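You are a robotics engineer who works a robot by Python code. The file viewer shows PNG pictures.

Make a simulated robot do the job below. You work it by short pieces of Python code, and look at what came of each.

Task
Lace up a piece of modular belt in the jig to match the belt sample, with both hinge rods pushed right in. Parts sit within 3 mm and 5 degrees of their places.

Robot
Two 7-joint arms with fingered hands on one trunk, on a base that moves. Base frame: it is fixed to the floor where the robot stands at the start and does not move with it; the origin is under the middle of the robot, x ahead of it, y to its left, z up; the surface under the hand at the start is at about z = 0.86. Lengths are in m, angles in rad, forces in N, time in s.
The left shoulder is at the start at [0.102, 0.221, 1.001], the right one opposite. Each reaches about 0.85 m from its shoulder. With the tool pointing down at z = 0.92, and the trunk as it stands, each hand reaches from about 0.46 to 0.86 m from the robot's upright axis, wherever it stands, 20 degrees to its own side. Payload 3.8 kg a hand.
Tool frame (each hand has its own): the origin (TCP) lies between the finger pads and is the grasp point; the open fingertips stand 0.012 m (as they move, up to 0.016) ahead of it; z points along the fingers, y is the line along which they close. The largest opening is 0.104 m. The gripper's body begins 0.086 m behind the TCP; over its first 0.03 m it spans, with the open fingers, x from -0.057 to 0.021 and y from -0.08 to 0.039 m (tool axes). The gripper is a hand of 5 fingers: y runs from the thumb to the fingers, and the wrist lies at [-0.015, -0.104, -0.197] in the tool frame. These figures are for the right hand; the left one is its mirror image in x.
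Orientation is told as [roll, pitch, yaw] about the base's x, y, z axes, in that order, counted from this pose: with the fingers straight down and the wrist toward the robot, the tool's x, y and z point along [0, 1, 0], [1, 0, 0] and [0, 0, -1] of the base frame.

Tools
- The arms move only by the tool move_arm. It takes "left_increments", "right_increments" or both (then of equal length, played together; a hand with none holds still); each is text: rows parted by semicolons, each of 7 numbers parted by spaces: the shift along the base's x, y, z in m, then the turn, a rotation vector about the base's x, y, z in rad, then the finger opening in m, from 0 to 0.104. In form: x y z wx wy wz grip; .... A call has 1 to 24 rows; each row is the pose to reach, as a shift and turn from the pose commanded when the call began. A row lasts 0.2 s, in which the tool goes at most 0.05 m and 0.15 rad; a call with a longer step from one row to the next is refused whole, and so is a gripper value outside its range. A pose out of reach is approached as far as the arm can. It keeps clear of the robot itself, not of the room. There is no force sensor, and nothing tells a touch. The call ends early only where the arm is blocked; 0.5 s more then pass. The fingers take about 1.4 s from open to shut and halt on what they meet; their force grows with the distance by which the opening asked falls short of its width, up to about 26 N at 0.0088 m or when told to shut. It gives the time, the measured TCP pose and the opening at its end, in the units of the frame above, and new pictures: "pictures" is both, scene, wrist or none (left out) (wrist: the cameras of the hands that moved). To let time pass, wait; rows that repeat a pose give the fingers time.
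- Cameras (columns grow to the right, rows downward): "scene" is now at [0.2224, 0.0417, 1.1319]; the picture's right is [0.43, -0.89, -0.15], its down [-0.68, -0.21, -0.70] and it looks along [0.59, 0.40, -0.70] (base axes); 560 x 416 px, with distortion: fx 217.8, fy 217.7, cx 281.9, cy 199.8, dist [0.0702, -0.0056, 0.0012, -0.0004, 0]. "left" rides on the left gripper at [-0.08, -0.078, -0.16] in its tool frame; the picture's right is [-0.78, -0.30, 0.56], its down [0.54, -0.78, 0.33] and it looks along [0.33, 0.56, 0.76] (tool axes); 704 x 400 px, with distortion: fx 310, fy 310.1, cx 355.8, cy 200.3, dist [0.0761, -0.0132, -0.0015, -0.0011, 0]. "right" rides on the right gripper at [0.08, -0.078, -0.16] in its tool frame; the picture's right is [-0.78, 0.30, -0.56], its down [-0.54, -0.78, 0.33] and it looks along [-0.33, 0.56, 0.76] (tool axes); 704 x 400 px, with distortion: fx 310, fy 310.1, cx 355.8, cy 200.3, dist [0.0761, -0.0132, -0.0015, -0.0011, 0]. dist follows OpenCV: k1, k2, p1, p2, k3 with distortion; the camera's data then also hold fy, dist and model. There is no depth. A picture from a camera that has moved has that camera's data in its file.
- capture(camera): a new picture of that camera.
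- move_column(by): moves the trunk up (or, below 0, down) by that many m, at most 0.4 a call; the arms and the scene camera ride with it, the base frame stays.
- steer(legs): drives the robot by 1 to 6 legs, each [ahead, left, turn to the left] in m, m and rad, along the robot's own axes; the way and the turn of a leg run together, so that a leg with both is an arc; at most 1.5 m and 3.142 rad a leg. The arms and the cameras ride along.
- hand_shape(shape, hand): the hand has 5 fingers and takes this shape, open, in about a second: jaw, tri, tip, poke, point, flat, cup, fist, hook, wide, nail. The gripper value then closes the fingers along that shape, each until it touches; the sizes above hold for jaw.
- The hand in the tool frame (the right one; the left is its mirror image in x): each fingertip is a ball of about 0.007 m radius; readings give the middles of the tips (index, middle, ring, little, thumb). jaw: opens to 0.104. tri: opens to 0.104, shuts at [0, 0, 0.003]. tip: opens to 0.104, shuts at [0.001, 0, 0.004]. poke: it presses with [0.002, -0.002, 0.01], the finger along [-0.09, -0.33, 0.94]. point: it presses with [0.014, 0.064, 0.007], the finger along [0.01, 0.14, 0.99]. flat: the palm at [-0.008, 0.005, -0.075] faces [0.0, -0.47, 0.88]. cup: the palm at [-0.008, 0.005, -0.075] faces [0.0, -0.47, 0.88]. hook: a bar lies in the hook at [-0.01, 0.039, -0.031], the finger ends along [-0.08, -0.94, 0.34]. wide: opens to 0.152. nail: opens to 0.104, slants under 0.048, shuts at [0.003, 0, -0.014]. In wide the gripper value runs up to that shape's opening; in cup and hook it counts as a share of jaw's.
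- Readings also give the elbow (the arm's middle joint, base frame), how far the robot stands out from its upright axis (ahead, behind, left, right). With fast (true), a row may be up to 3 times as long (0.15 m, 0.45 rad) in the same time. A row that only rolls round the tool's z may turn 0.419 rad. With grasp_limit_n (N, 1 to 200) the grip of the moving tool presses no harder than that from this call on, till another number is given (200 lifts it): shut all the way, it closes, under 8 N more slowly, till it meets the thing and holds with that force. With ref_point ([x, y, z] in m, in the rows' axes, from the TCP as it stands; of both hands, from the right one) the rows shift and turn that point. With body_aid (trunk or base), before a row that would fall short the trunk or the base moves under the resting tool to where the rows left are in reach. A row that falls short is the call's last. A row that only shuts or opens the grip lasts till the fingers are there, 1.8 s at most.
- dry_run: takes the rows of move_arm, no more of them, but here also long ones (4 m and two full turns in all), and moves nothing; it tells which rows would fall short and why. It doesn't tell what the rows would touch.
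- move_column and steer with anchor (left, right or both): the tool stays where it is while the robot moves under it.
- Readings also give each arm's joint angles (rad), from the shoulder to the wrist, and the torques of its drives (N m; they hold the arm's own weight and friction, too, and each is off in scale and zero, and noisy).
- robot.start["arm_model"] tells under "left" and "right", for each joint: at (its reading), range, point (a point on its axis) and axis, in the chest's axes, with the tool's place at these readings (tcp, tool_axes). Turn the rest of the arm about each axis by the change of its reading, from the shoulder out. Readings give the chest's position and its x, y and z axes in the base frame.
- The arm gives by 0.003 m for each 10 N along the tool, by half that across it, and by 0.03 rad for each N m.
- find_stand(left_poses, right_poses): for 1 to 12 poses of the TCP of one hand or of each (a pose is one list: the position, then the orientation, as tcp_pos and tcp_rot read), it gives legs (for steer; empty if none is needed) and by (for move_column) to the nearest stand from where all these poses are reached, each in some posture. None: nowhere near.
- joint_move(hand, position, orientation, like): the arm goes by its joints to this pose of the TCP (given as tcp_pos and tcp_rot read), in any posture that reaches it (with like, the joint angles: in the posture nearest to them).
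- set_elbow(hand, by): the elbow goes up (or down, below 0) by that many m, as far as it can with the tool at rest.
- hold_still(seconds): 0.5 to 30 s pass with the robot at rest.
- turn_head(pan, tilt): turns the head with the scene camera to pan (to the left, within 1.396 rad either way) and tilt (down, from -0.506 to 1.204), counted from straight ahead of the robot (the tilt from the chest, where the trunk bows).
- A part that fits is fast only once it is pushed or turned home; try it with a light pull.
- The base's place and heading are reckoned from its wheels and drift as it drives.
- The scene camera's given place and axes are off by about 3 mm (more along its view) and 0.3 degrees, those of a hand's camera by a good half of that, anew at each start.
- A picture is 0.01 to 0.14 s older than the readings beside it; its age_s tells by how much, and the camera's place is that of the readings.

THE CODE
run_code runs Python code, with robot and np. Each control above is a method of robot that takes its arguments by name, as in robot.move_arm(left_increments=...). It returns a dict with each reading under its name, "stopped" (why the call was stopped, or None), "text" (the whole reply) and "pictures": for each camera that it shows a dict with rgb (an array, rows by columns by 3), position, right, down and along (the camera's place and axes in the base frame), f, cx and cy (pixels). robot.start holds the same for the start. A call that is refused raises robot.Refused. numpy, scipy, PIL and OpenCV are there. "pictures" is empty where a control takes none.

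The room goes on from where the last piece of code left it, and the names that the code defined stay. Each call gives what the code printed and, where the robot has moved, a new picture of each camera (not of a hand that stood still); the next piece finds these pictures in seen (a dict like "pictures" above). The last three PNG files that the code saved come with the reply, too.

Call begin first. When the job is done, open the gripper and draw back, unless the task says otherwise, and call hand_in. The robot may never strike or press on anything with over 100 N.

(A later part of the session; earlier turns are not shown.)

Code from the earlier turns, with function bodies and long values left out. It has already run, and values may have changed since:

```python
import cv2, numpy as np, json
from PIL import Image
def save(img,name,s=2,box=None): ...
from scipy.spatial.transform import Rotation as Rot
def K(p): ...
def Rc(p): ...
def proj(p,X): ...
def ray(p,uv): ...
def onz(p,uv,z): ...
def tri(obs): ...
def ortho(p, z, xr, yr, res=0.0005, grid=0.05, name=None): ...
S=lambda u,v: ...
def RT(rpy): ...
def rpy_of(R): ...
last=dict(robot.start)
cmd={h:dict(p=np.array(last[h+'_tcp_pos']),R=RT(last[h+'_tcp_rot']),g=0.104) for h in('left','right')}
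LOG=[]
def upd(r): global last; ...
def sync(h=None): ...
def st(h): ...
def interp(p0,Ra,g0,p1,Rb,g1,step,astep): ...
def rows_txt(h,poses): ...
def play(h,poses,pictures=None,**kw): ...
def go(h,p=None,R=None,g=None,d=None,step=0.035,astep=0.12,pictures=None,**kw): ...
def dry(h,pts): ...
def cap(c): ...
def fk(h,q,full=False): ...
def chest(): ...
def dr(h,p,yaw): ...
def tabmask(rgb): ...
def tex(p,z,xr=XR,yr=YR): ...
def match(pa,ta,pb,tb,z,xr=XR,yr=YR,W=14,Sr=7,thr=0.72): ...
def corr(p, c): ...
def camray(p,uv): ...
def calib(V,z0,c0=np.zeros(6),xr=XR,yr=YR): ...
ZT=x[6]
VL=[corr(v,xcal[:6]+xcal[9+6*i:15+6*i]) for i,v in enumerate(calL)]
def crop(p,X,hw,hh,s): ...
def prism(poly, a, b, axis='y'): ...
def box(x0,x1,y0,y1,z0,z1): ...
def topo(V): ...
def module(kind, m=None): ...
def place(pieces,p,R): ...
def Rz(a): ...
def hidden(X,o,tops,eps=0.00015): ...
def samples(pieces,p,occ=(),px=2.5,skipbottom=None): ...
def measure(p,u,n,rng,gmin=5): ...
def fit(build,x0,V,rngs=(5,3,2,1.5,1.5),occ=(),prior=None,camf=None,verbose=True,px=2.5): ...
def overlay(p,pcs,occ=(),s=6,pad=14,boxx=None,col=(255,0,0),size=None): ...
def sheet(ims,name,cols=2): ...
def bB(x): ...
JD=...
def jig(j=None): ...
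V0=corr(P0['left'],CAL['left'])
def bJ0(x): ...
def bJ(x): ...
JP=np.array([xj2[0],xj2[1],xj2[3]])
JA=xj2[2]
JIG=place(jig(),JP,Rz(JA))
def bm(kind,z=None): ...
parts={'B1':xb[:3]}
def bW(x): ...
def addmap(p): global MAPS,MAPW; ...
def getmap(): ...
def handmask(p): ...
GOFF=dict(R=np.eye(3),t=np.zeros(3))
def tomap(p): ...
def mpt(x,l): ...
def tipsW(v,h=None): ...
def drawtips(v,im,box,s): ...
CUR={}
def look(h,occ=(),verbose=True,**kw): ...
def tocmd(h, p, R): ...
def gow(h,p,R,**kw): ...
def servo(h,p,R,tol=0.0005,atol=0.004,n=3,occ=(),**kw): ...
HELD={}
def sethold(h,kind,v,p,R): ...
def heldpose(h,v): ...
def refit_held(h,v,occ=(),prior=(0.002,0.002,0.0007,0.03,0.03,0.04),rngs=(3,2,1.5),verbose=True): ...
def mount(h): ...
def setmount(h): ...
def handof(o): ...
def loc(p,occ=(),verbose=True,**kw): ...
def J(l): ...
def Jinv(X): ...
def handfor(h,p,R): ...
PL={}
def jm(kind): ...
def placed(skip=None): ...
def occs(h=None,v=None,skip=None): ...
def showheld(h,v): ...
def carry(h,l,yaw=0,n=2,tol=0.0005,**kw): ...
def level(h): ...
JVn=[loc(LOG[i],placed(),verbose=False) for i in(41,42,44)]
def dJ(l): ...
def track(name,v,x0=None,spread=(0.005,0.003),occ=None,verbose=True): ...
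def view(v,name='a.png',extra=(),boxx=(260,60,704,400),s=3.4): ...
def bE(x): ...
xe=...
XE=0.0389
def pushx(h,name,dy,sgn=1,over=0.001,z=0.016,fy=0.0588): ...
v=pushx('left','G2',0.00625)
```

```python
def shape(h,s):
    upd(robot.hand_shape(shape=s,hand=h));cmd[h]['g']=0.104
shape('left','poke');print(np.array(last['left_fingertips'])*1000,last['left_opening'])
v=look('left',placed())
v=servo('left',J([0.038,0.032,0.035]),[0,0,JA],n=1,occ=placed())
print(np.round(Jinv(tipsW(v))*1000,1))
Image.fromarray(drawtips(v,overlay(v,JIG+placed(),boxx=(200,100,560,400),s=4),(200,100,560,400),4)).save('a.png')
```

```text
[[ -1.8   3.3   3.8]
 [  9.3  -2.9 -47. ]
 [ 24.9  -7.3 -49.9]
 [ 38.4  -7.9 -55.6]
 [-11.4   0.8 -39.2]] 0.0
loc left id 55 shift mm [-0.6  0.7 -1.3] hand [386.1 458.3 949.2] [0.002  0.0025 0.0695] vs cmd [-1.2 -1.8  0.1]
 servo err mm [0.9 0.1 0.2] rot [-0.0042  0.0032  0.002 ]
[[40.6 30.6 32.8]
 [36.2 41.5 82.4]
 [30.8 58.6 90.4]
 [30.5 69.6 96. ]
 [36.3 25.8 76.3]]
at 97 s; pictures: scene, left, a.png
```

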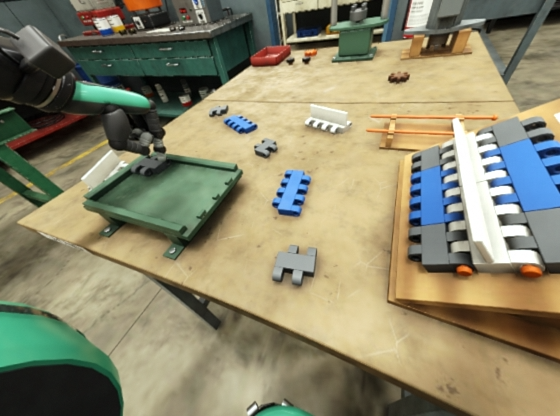

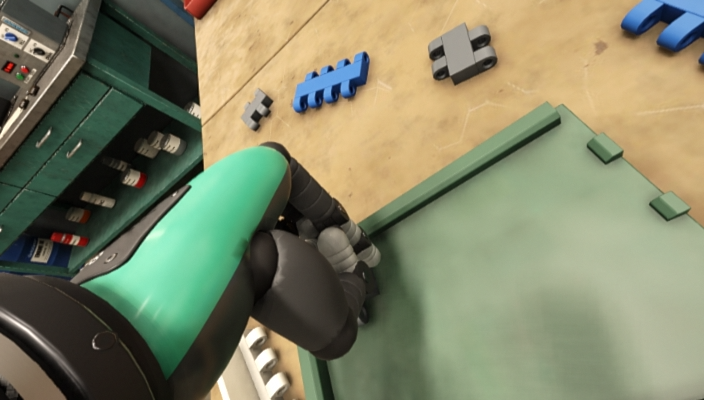

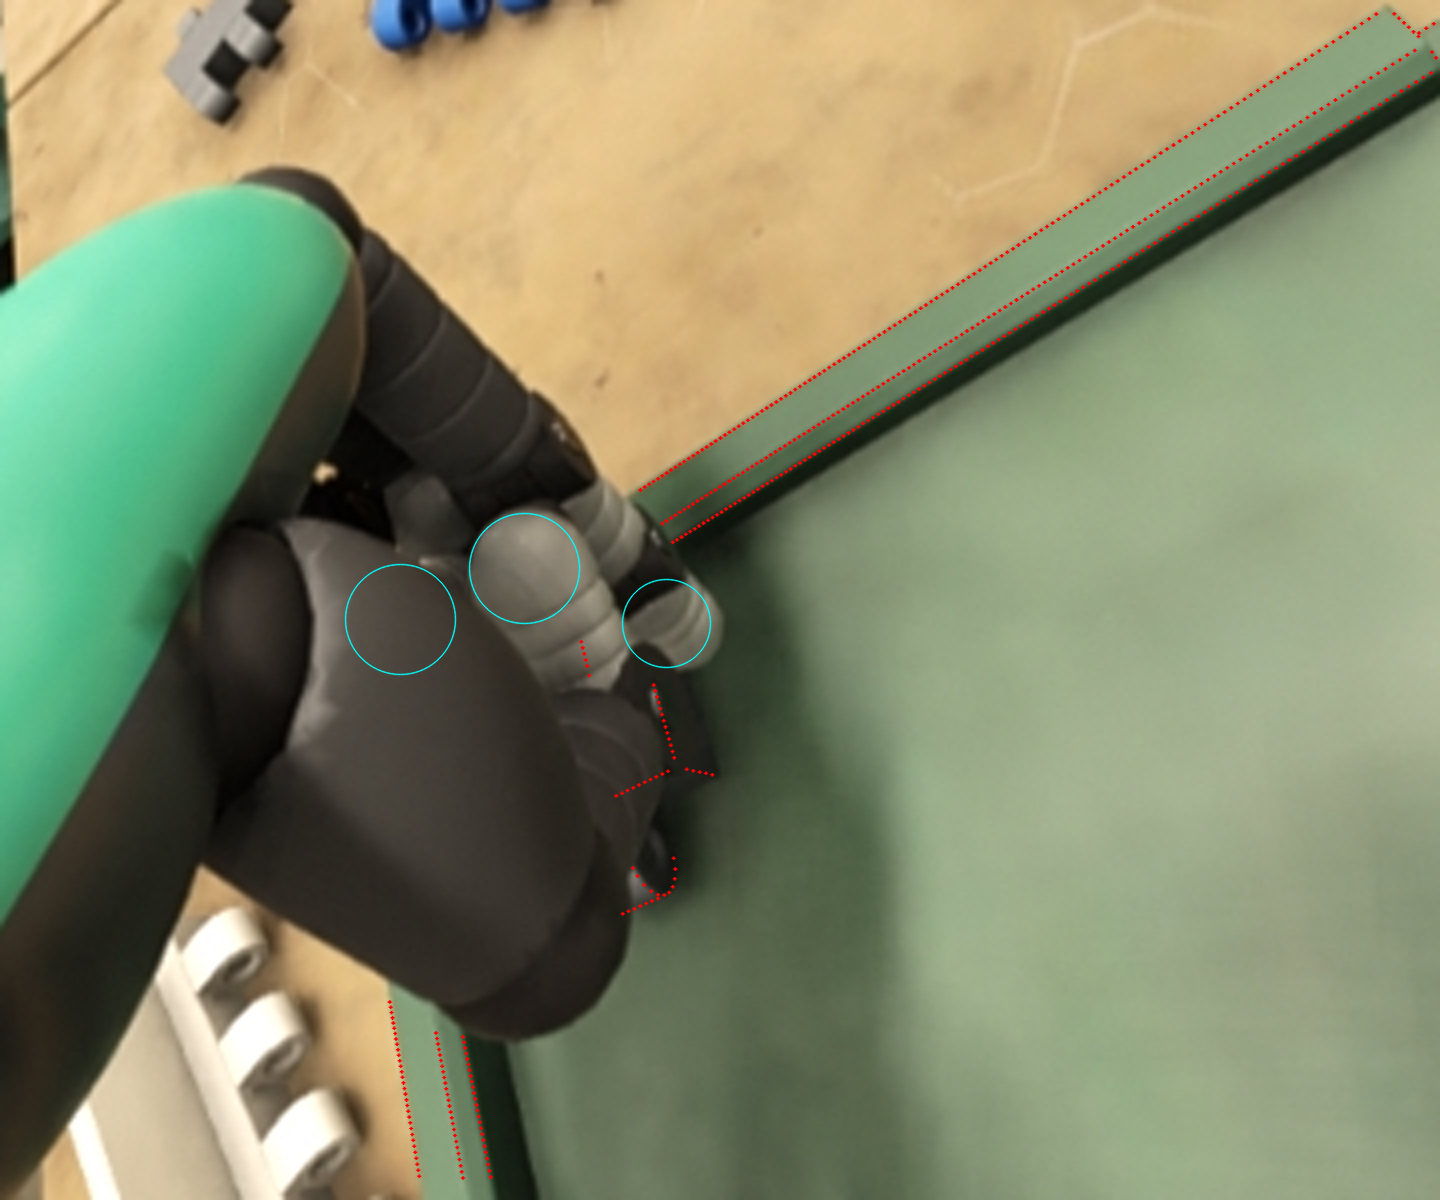

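```python
PK=np.array([-0.002,0.002,0.0035])   # poke tip middle, left hand tool frame
def poke(h,a,b,z=0.016,yaw=0,zup=0.04,back=0.004,pitch=0,step=0.003):
    # a,b: fingertip middle (jig x,y) at the start and the end of the push
    R=Rz(JA+yaw)@RT([0,pitch,0]);off=R@(PK*([1,1,1] if h=='left' else [-1,1,1]))
    T=lambda q,zz:J([q[0],q[1],zz-0.0035])-off
    gow(h,T(a,zup),R);look(h,placed(),verbose=False)
    servo(h,T(a,z),R,n=2,tol=0.0008,atol=0.01,occ=placed(),step=0.012)
    gow(h,T(b,z),R,step=step);v=look(h,placed(),verbose=False)
    print('tip nominal',np.round(Jinv(v['hp']+v['hR']@PK)*1000,1),'read',np.round(Jinv(tipsW(v))[0]*1000,1),'aim',np.array(b)*1000)
    u=np.array(a)-np.array(b);u=u/np.linalg.norm(u)*back
    go(h,d=dJ([u[0],u[1],0]));go(h,d=[0,0,zup-z+0.005]);look(h,placed(),verbose=False);return v
def inspect(h,l,names,yaw=0,spread=(0.003,0.003),show=True):
    gow(h,J(l),[0,0,JA+yaw]);v=look(h,placed(),verbose=False)
    for n in names: track(n,v,spread=spread)
    if show: view(v)
    return v
poke('left',[0.039,0.033],[0.039,0.0465])
PL['G2']=np.array([0.0385,0.077,0])
v=inspect('left',[0.04,0.11,0.07],['G2'])
```

```text
servo err mm [-0.4 -0.6 -0. ] rot [ 0.008  -0.0031 -0.0077]
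tip nominal [40.1 46.6 13.1] read [39.8 47.1 14.2] aim [39.  46.5]
G2 fit n 205 med px 0.21 inl 0.88 x [ 37.27  76.7  -28.22] sd [0.07 0.05 2.92]
at 102 s; pictures: scene, left, a.png
```

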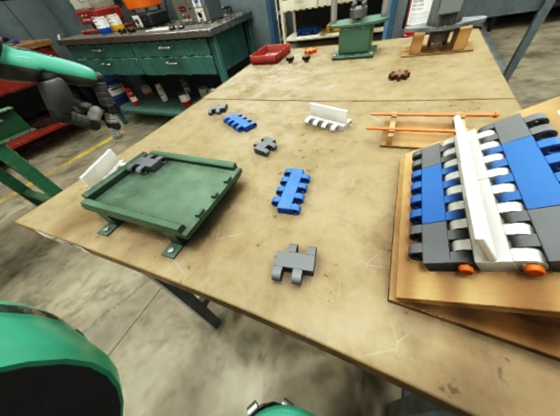

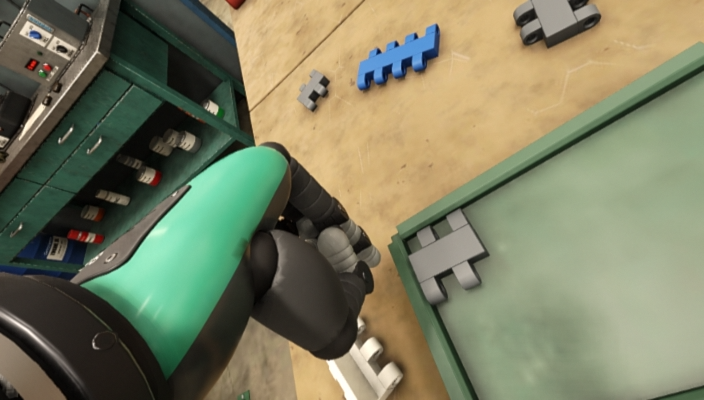

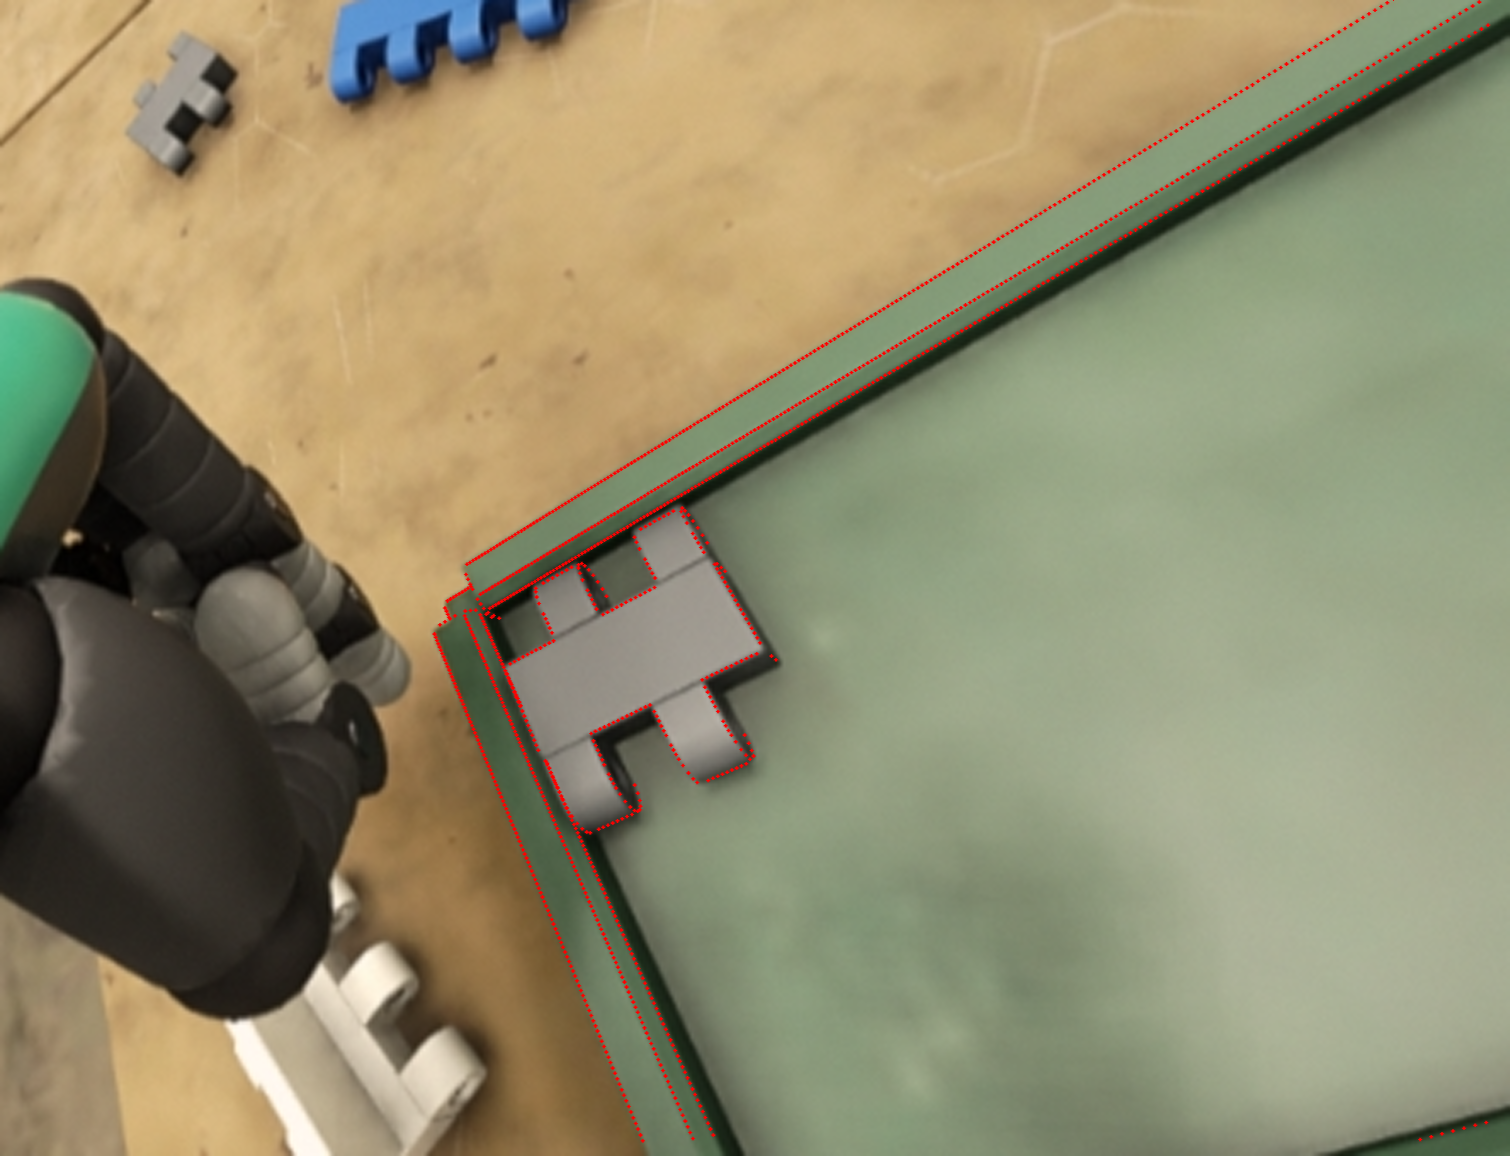

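```python
def pick(h,name,off,dyaw,gopen,z=0.0135,force=8,gpre=None,zh=0.06,lift=0.03,**kw):
    k=name[0];x=parts[name];R=RT([0,0,x[2]+dyaw])
    gow(h,mpt(x,[off[0],off[1],ZT+zh+z]),R,g=gopen,**kw);v=look(h,placed(),verbose=False)
    x=parts[name]=fit(bm(k),x,[v],rngs=(3,2,1.5),prior=(0.003,0.003,0.03));R=RT([0,0,x[2]+dyaw])
    servo(h,mpt(x,[off[0],off[1],ZT+z+(0.02 if k!='W' else 0.03)]),R,n=2,tol=0.0007,atol=0.01,occ=placed())
    v=servo(h,mpt(x,[off[0],off[1],ZT+z]),R,n=2,tol=0.0008,atol=0.01,occ=placed(),step=0.008)
    if gpre: go(h,g=gpre)
    go(h,g=0.0,grasp_limit_n=force);v=look(h,placed(),verbose=False)
    xg=fit(bm(k),x,[v],rngs=(4,2,1.5),prior=(0.003,0.003,0.05))
    print('opening',last[h+'_opening'],'tips in module frame',np.round((tipsW(v)[[0,1,4]]-mpt(xg,[0,0,ZT]))@Rz(xg[2])*1000,1).tolist())
    sethold(h,k,v,mpt(xg,[0,0,ZT]),Rz(xg[2]));HELD[h]['R0']=HELD[h]['R'].copy()
    go(h,d=[0,0,lift],step=0.008);v=look(h,placed(),verbose=False)
    p,R=refit_held(h,v);print('held z',p[2]-ZT,'rot',Rot.from_matrix(R).as_euler('xyz'))
    Image.fromarray(overlay(v,place(module(k),p,R),size=(1200,900),pad=40)).save('a.png')
    return v
shape('left','tri')
x=parts['B2'];print(dry('left',[(mpt(x,[0,0,0.96]),[0,0,x[2]]),(mpt(x,[0,0,0.872]),[0,0,x[2]])])[:100])
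v=pick('left','B2',[0,-0.00625],0,0.07,gpre=0.06)
```

```text
every row is in reach
left fingertips at the last pose, as now bent (base frame): [[0.719, 0.399, 0.
fit n 246 med px 0.25 inl 0.89 x [ 671.11  433.59 -470.9 ] sd [0.07 0.06 2.23]
 servo err mm [-0.7 -0.2  1.7] rot [-0.0038 -0.003   0.0063]
 servo err mm [-0.3  0.8 -1.4] rot [-0.0006  0.0035 -0.0027]
 servo err mm [ 0.6 -0.8  0.8] rot [ 0.0008  0.0028 -0.0022]
 servo err mm [ 0.7  0.1 -0.6] rot [ 0.0034 -0.004   0.0055]
fit n 178 med px 0.25 inl 0.92 x [ 670.98  433.57 -470.25] sd [0.08 0.07 2.51]
opening 0.0468 tips in module frame [[31.9, -13.6, 9.9], [31.5, 3.1, 9.8], [-30.9, -6.0, 10.5]]
fit n 225 med px 0.21 inl 0.92 x [ -0.23  -0.28   0.02 -23.15  -5.15  -0.82] sd [0.19 0.12 0.32 4.74 6.27 2.72]
held z 0.029878685783172987 rot [-0.024  -0.0031 -0.4719]
at 115 s; pictures: scene, left, a.png
```

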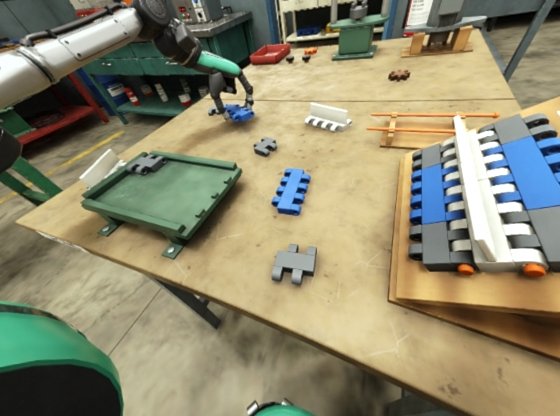

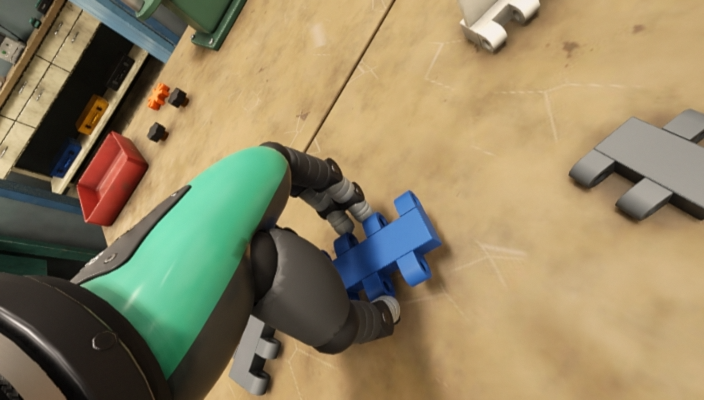

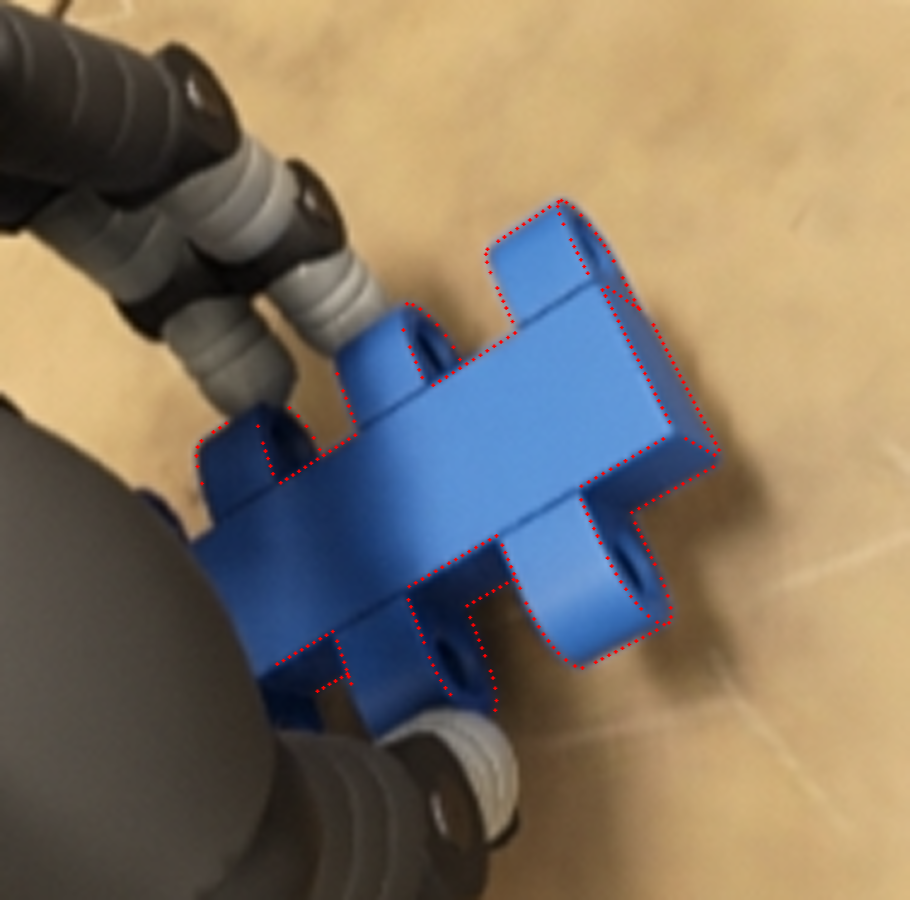

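```python
def hover(h,l,yaw=0,zc=0.06,zh=0.025):
    v=CUR[h];p,R=heldpose(h,v)
    if Jinv(p)[2]<zc-0.005: go(h,d=[0,0,zc-Jinv(p)[2]],step=0.02)
    pt,Rt=handfor(h,J([l[0],l[1],zc]),Rz(JA+yaw));gow(h,pt,Rt,step=0.03,astep=0.1);look(h,placed(),verbose=False)
    carry(h,[l[0],l[1],zh],yaw,n=1,step=0.015);v=CUR[h]
    refit_held(h,v,occ=JIG+placed());showheld(h,v)
    view(v,extra=place(module(HELD[h]['kind']),*heldpose(h,v)));return v
def setdown(h,name,l,yaw=0,grel=0.058,zs=(0.017,0.004),up=0.03,zf=0.0):
    for z in zs: carry(h,[l[0],l[1],z],yaw,n=2,tol=0.0006,step=0.005)
    v=carry(h,[l[0],l[1],zf],yaw,n=1,step=0.003)
    q,e=showheld(h,v)
    go(h,g=grel);go(h,d=[0,0,up],step=0.01)
    HELD[h]=None;PL[name]=np.array([q[0],q[1],e[2]]);v=look(h,placed(),verbose=False)
    track(name,v,spread=(0.002,0.002));view(v);return v
hover('left',[0.018,-0.0015])
v=setdown('left','B2',[0.018,-0.0015])
```

```text
held at [18.2 -1.3 23.9] rot [-0.001  0.003  0.003]
fit n 224 med px 0.25 inl 0.87 x [ -0.33  -0.6    0.78  19.51 -11.58  25.7 ] sd [0.24 0.15 0.44 6.23 7.25 2.87]
 held at [18.  -1.7 24.6] rot [ 0.018 -0.009  0.028]
 held at [18.1 -0.8 17.5] rot [ 0.001 -0.002 -0.   ]
 held at [18.8 -1.8 17. ] rot [ 0.001 -0.002  0.001]
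 held at [17.  -1.6  4.2] rot [-0.002  0.007  0.001]
 held at [17.7 -1.4  3.8] rot [ 0.002 -0.002  0.001]
 held at [18.5 -1.3  1.7] rot [ 0.001 -0.003  0.001]
 held at [18.5 -1.3  1.7] rot [ 0.001 -0.003  0.001]
B2 fit n 260 med px 0.31 inl 0.85 x [ 19.02  -0.03 -25.39] sd [0.1  0.05 2.56]
at 126 s; pictures: scene, left, a.png
```

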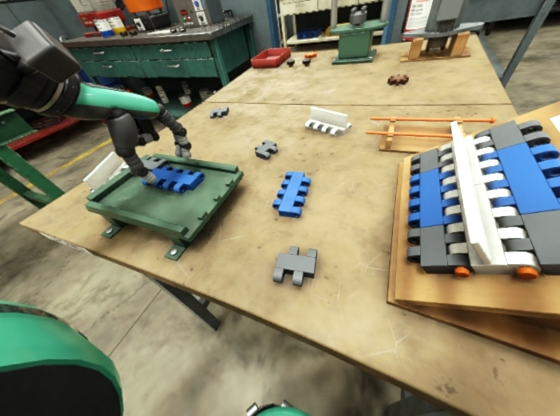

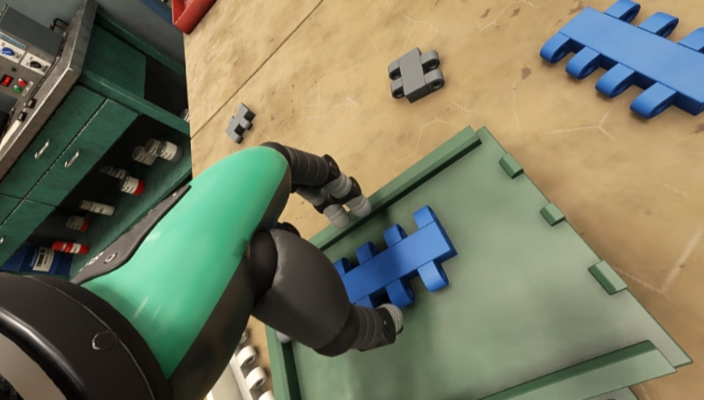

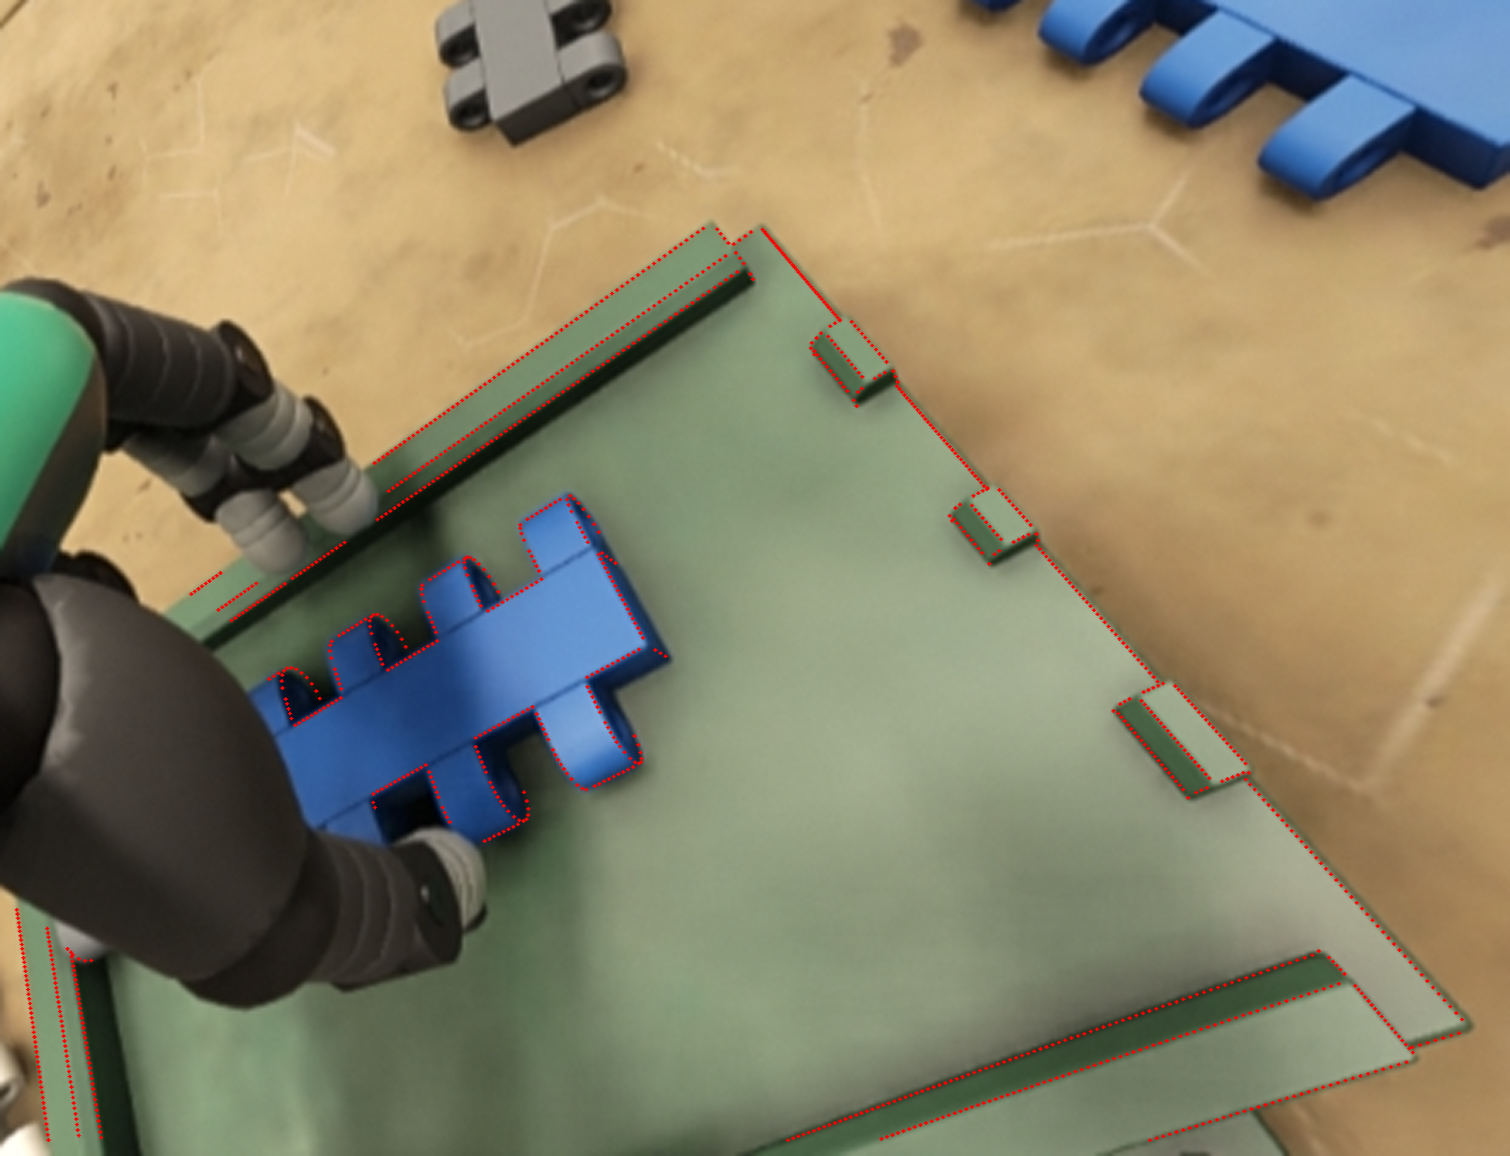

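```python
go('left',g=0.104);look('left',placed())
print(dry('left',[(J([-0.078,0.006,0.045]),[0,0,JA]),(J([-0.078,0.006,0.016]),[0,0,JA])])[:250])
```

```text
loc left id 77 shift mm [-0.5 -1.6  0.6] hand [400.8 380.6 941. ] [0.0103 0.0118 0.0457] vs cmd [-0.4 -1.1 -0.1]
left hand would fall short: row 1, 2 (row 1: joint 4 at its end (1 is at the shoulder); short by 0.017 m and 0.0 rad; the last pose is in reach with the trunk moved by -0.05 m; with body_aid the robot looks for a place from which the rows are in reac
at 131 s; pictures: scene, left
```

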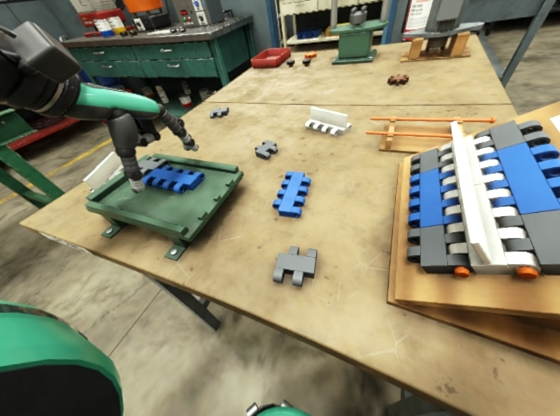

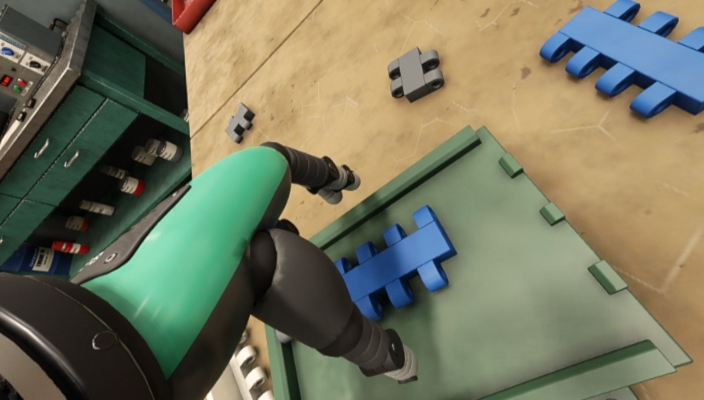

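```python
go('left',g=0.02);print(np.array(last['left_fingertips'])*1000);look('left',placed())
print(dry('left',[(J([-0.038,0.006,0.045]),[0,0,JA]),(J([-0.038,0.006,0.016]),[0,0,JA])])[:50])
def pushx(h,name,dy,over=0.001,z=0.016,fy=0.0172,marg=0.005):
    x=PL[name];yc=x[1]+dy
    x0=x[0]-0.0263-0.0075-marg-fy;x1=XE-0.0263-0.0072-fy+over
    gow(h,J([x0,yc,0.04]),[0,0,JA]);look(h,placed(),verbose=False)
    v=servo(h,J([x0,yc,z]),[0,0,JA],n=2,tol=0.0008,atol=0.01,occ=placed(),step=0.012)
    gow(h,J([x1,yc,z]),[0,0,JA],step=0.004);v=look(h,placed(),verbose=False)
    print('hand',np.round(Jinv(v['hp'])*1000,1),'aim',round(x1*1000,1),'tips',np.round(Jinv(tipsW(v))[:2]*1000,1).tolist())
    go(h,d=dJ([-0.004,0,0]));go(h,d=[0,0,0.028]);look(h,placed(),verbose=False)
    PL[name]=np.array([XE,x[1],0])
pushx('left','B2',0.005,over=0.0)
v=inspect('left',[0.04,0.09,0.07],['B2','G2'])
```

```text
[[ -7.8  15.9   3.2]
 [  9.1  17.7   4.2]
 [ 24.8  -6.6 -56.4]
 [ 36.1  -8.9 -62. ]
 [ -0.2 -16.8   3.3]]
loc left id 78 shift mm [-0.5 -1.5  0.7] hand [400.8 380.6 941. ] [0.0104 0.012  0.0457] vs cmd [-0.4 -1.1 -0.1]
every row is in reach
left fingertips at the last 
 servo err mm [1.3 0.2 1.6] rot [-0.0055  0.0009  0.0005]
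 servo err mm [1.1 0.3 1.8] rot [-0.0048 -0.0007 -0.0004]
hand [-13.3   5.3  17.5] aim -11.8 tips [[3.0, -2.9, 13.5], [1.2, 14.5, 14.3]]
B2 fit n 390 med px 0.36 inl 0.68 x [ 37.01   0.12 -47.76] sd [0.04 0.05 1.28]
G2 fit n 192 med px 0.24 inl 0.92 x [ 37.33  76.86 -27.8 ] sd [0.08 0.06 3.04]
at 140 s; pictures: scene, left, a.png
```

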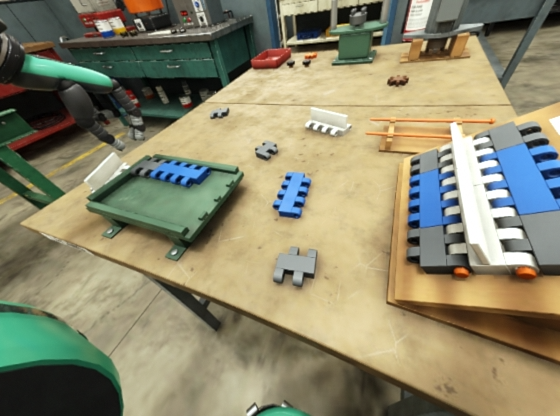

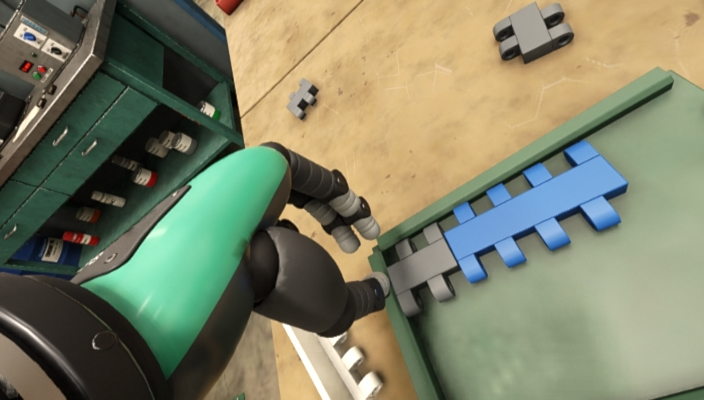

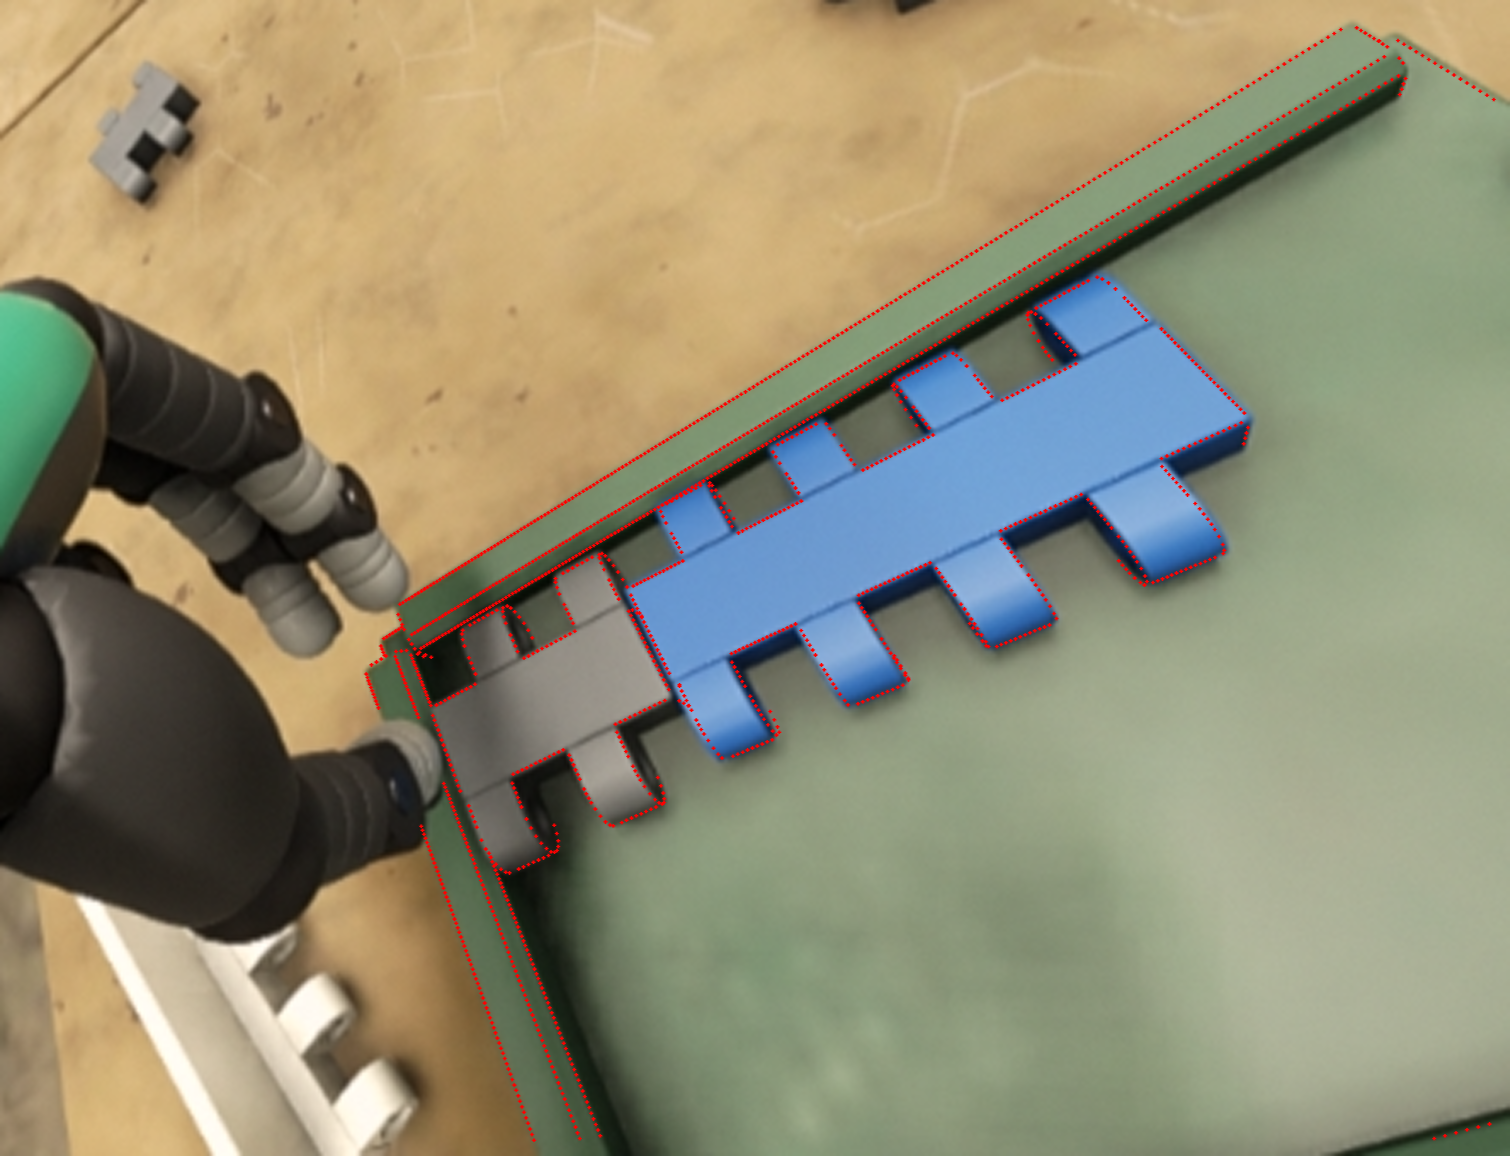

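```python
ims=[]
for p in LOG[-7:-1]:
    o=loc(p,placed(),verbose=False);print(p['id'],np.round(Jinv(p['left_p'])*1000,1),np.round(Jinv(o['hp'])*1000,1),np.round(p['left_tips'][[0,1,4]]*1000,1).tolist())
    ims.append(cv2.resize(p['rgb'][150:400,250:500],None,fx=2.2,fy=2.2,interpolation=cv2.INTER_CUBIC))
sheet(ims,'a.png',3)
print(np.round(Jinv(CUR['left']['hp'])*1000,1),np.round(Jinv(cmd['left']['p'])*1000,1))
s=cap('scene');Image.fromarray(crop(s,CUR['left']['hp']+[0,0,0.02],60,50,9)).save('b.png')
```

```text
78 [19.  -5.4 43.5] [19.2 -6.1 43. ] [[-7.8, 15.9, 3.2], [9.1, 17.7, 4.2], [-0.2, -16.8, 3.3]]
79 [-36.5   4.6  42. ] [-37.3   4.8  40.1] [[-9.3, 17.3, 4.4], [8.5, 17.1, 3.7], [-0.5, -18.5, 3.6]]
80 [-35.    5.3  17.9] [-35.6   5.   17.6] [[-9.3, 17.3, 4.4], [8.9, 15.6, 4.1], [-0.5, -18.5, 3.6]]
81 [-35.2   5.4  18. ] [-35.8   5.2  17.8] [[-9.3, 17.3, 4.4], [9.1, 16.7, 3.9], [-0.5, -18.5, 3.6]]
82 [-12.2   5.5  17.2] [-13.3   5.3  17.5] [[-8.4, 16.3, 3.9], [9.0, 14.6, 3.2], [-0.5, -18.5, 3.6]]
83 [-15.7   5.1  43.1] [-15.4   5.6  43.6] [[-8.7, 17.5, 4.1], [9.6, 18.8, 5.1], [-0.5, -18.5, 3.6]]
[39.8 91.2 68.5] [37.9 90.3 67.1]
at 140 s; pictures: a.png, b.png
```

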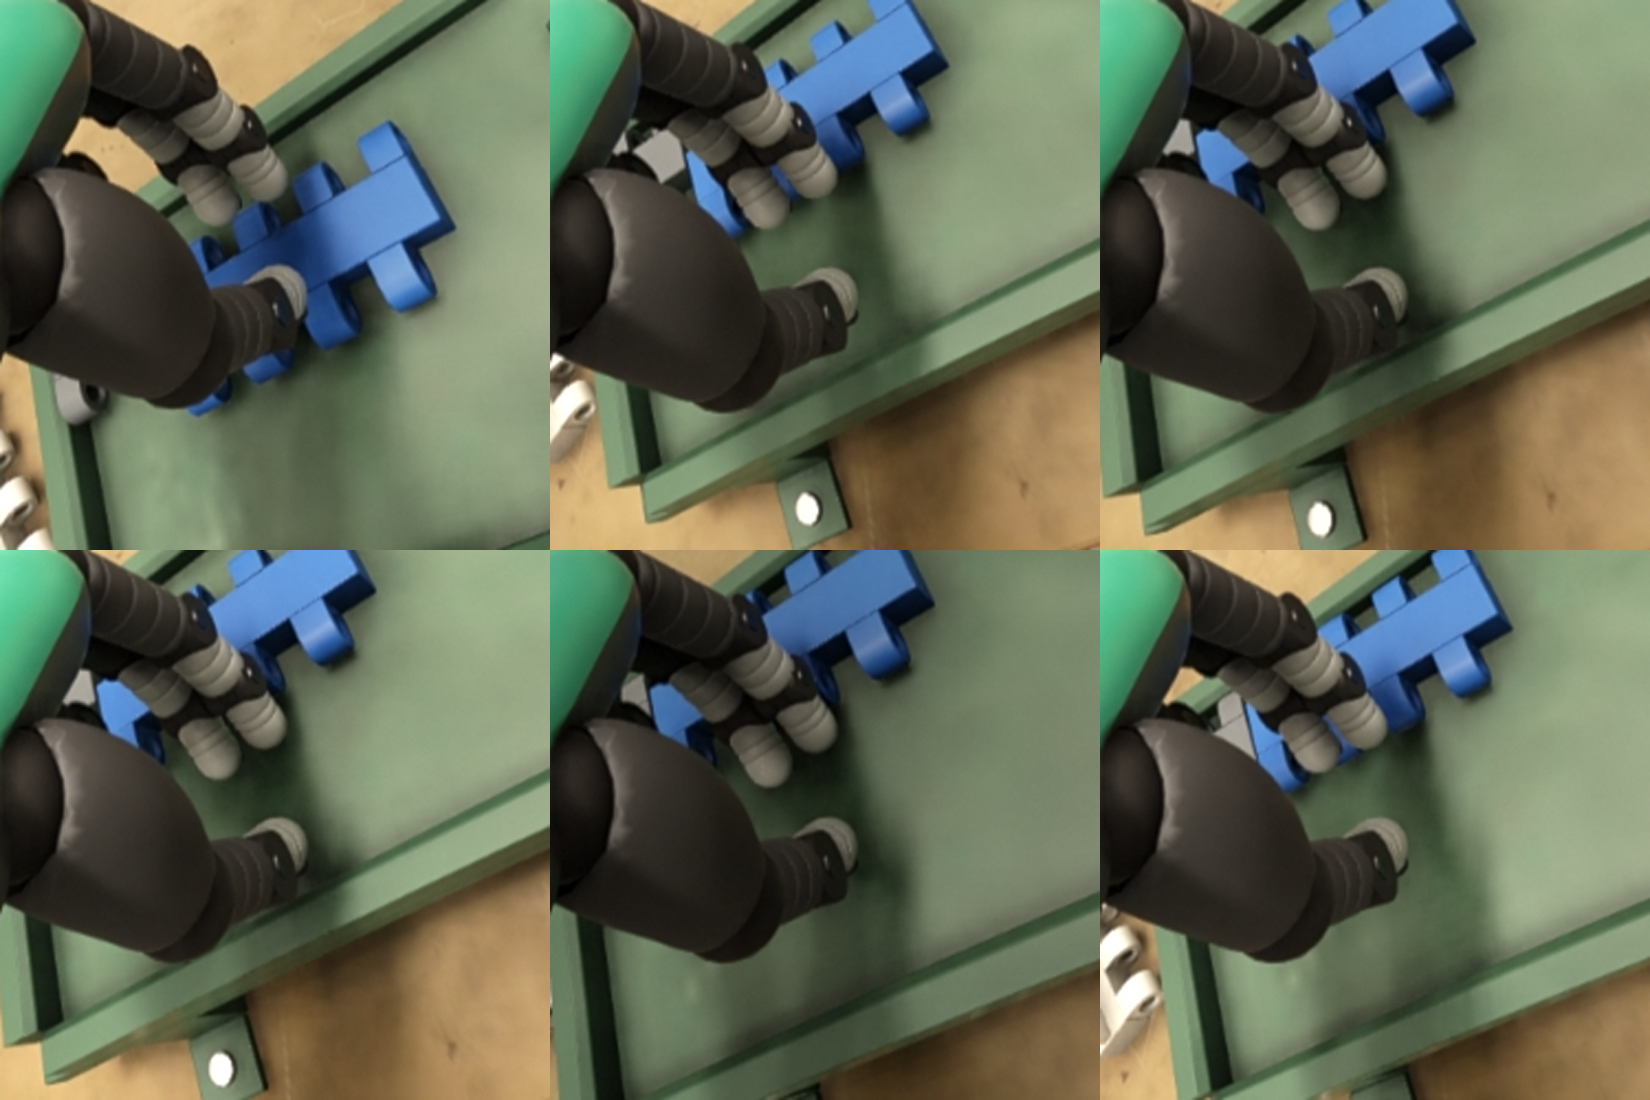

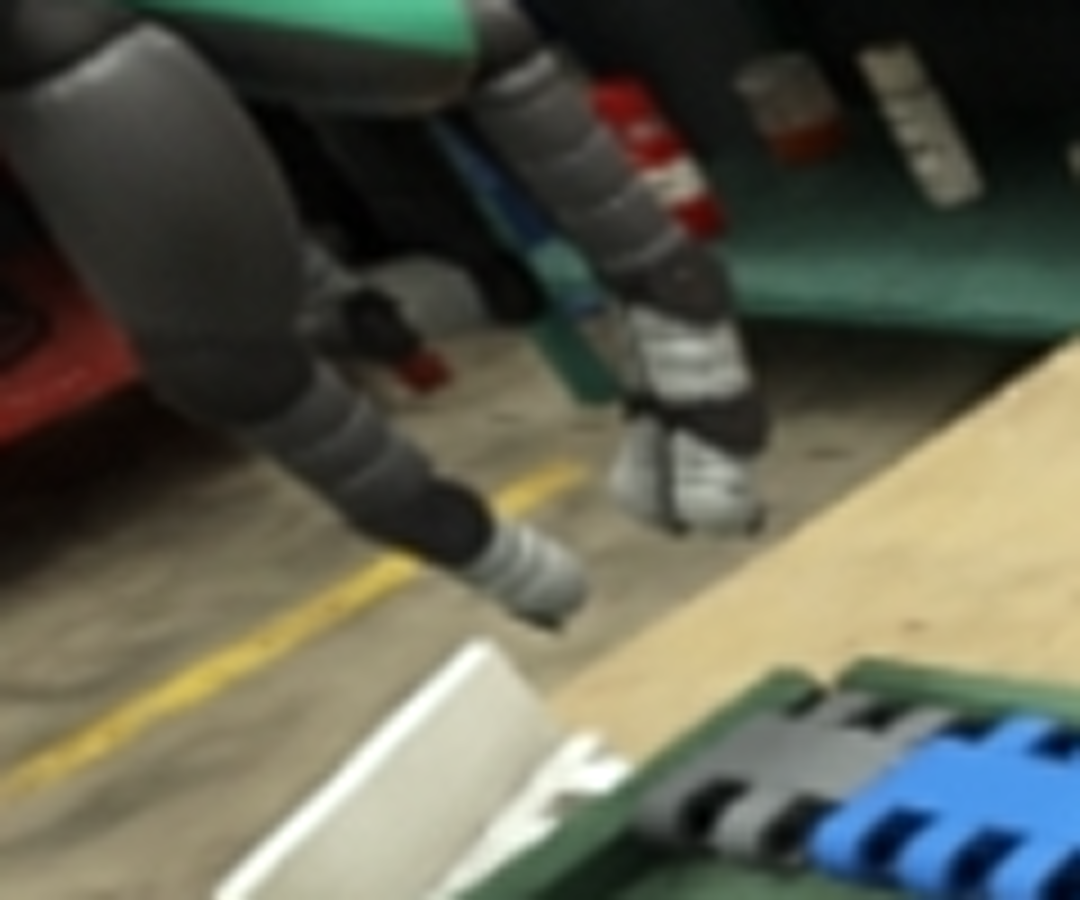

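```python
shape('left','poke');look('left',placed(),verbose=False)
poke('left',[-0.004,-0.031],[0.0052,-0.031],z=0.0175)
poke('left',[-0.002,0.0705],[0.0052,0.0705],z=0.0175)
poke('left',[0.040,-0.063],[0.040,-0.0535],z=0.0175)
PL['B2']=np.array([0.0385,0.002,0])
v=inspect('left',[0.04,0.09,0.07],['B2','G2'])
```

```text
servo err mm [1.6 0.1 0.9] rot [-0.0019 -0.0014 -0.0006]
 servo err mm [0.3 0.5 0.6] rot [ 0.0024  0.0105 -0.001 ]
tip nominal [  3.5 -32.1  13.3] read [  1.7 -31.9  13.9] aim [  5.2 -31. ]
 servo err mm [0.2 0.5 0.2] rot [ 0.003   0.0044 -0.0012]
tip nominal [ 4.8 69.7 13.9] read [ 3.  69.9 14.5] aim [ 5.2 70.5]
 servo err mm [ 0.6 -0.2 -0.1] rot [0.0003 0.0026 0.0006]
tip nominal [ 39.9 -54.8  13.4] read [ 38.1 -54.6  14. ] aim [ 40.  -53.5]
B2 fit n 387 med px 0.35 inl 0.67 x [ 36.7    0.66 -50.18] sd [0.04 0.04 1.22]
G2 fit n 187 med px 0.21 inl 0.94 x [ 37.32  76.86 -28.06] sd [0.07 0.06 2.84]
at 160 s; pictures: scene, left, a.png
```

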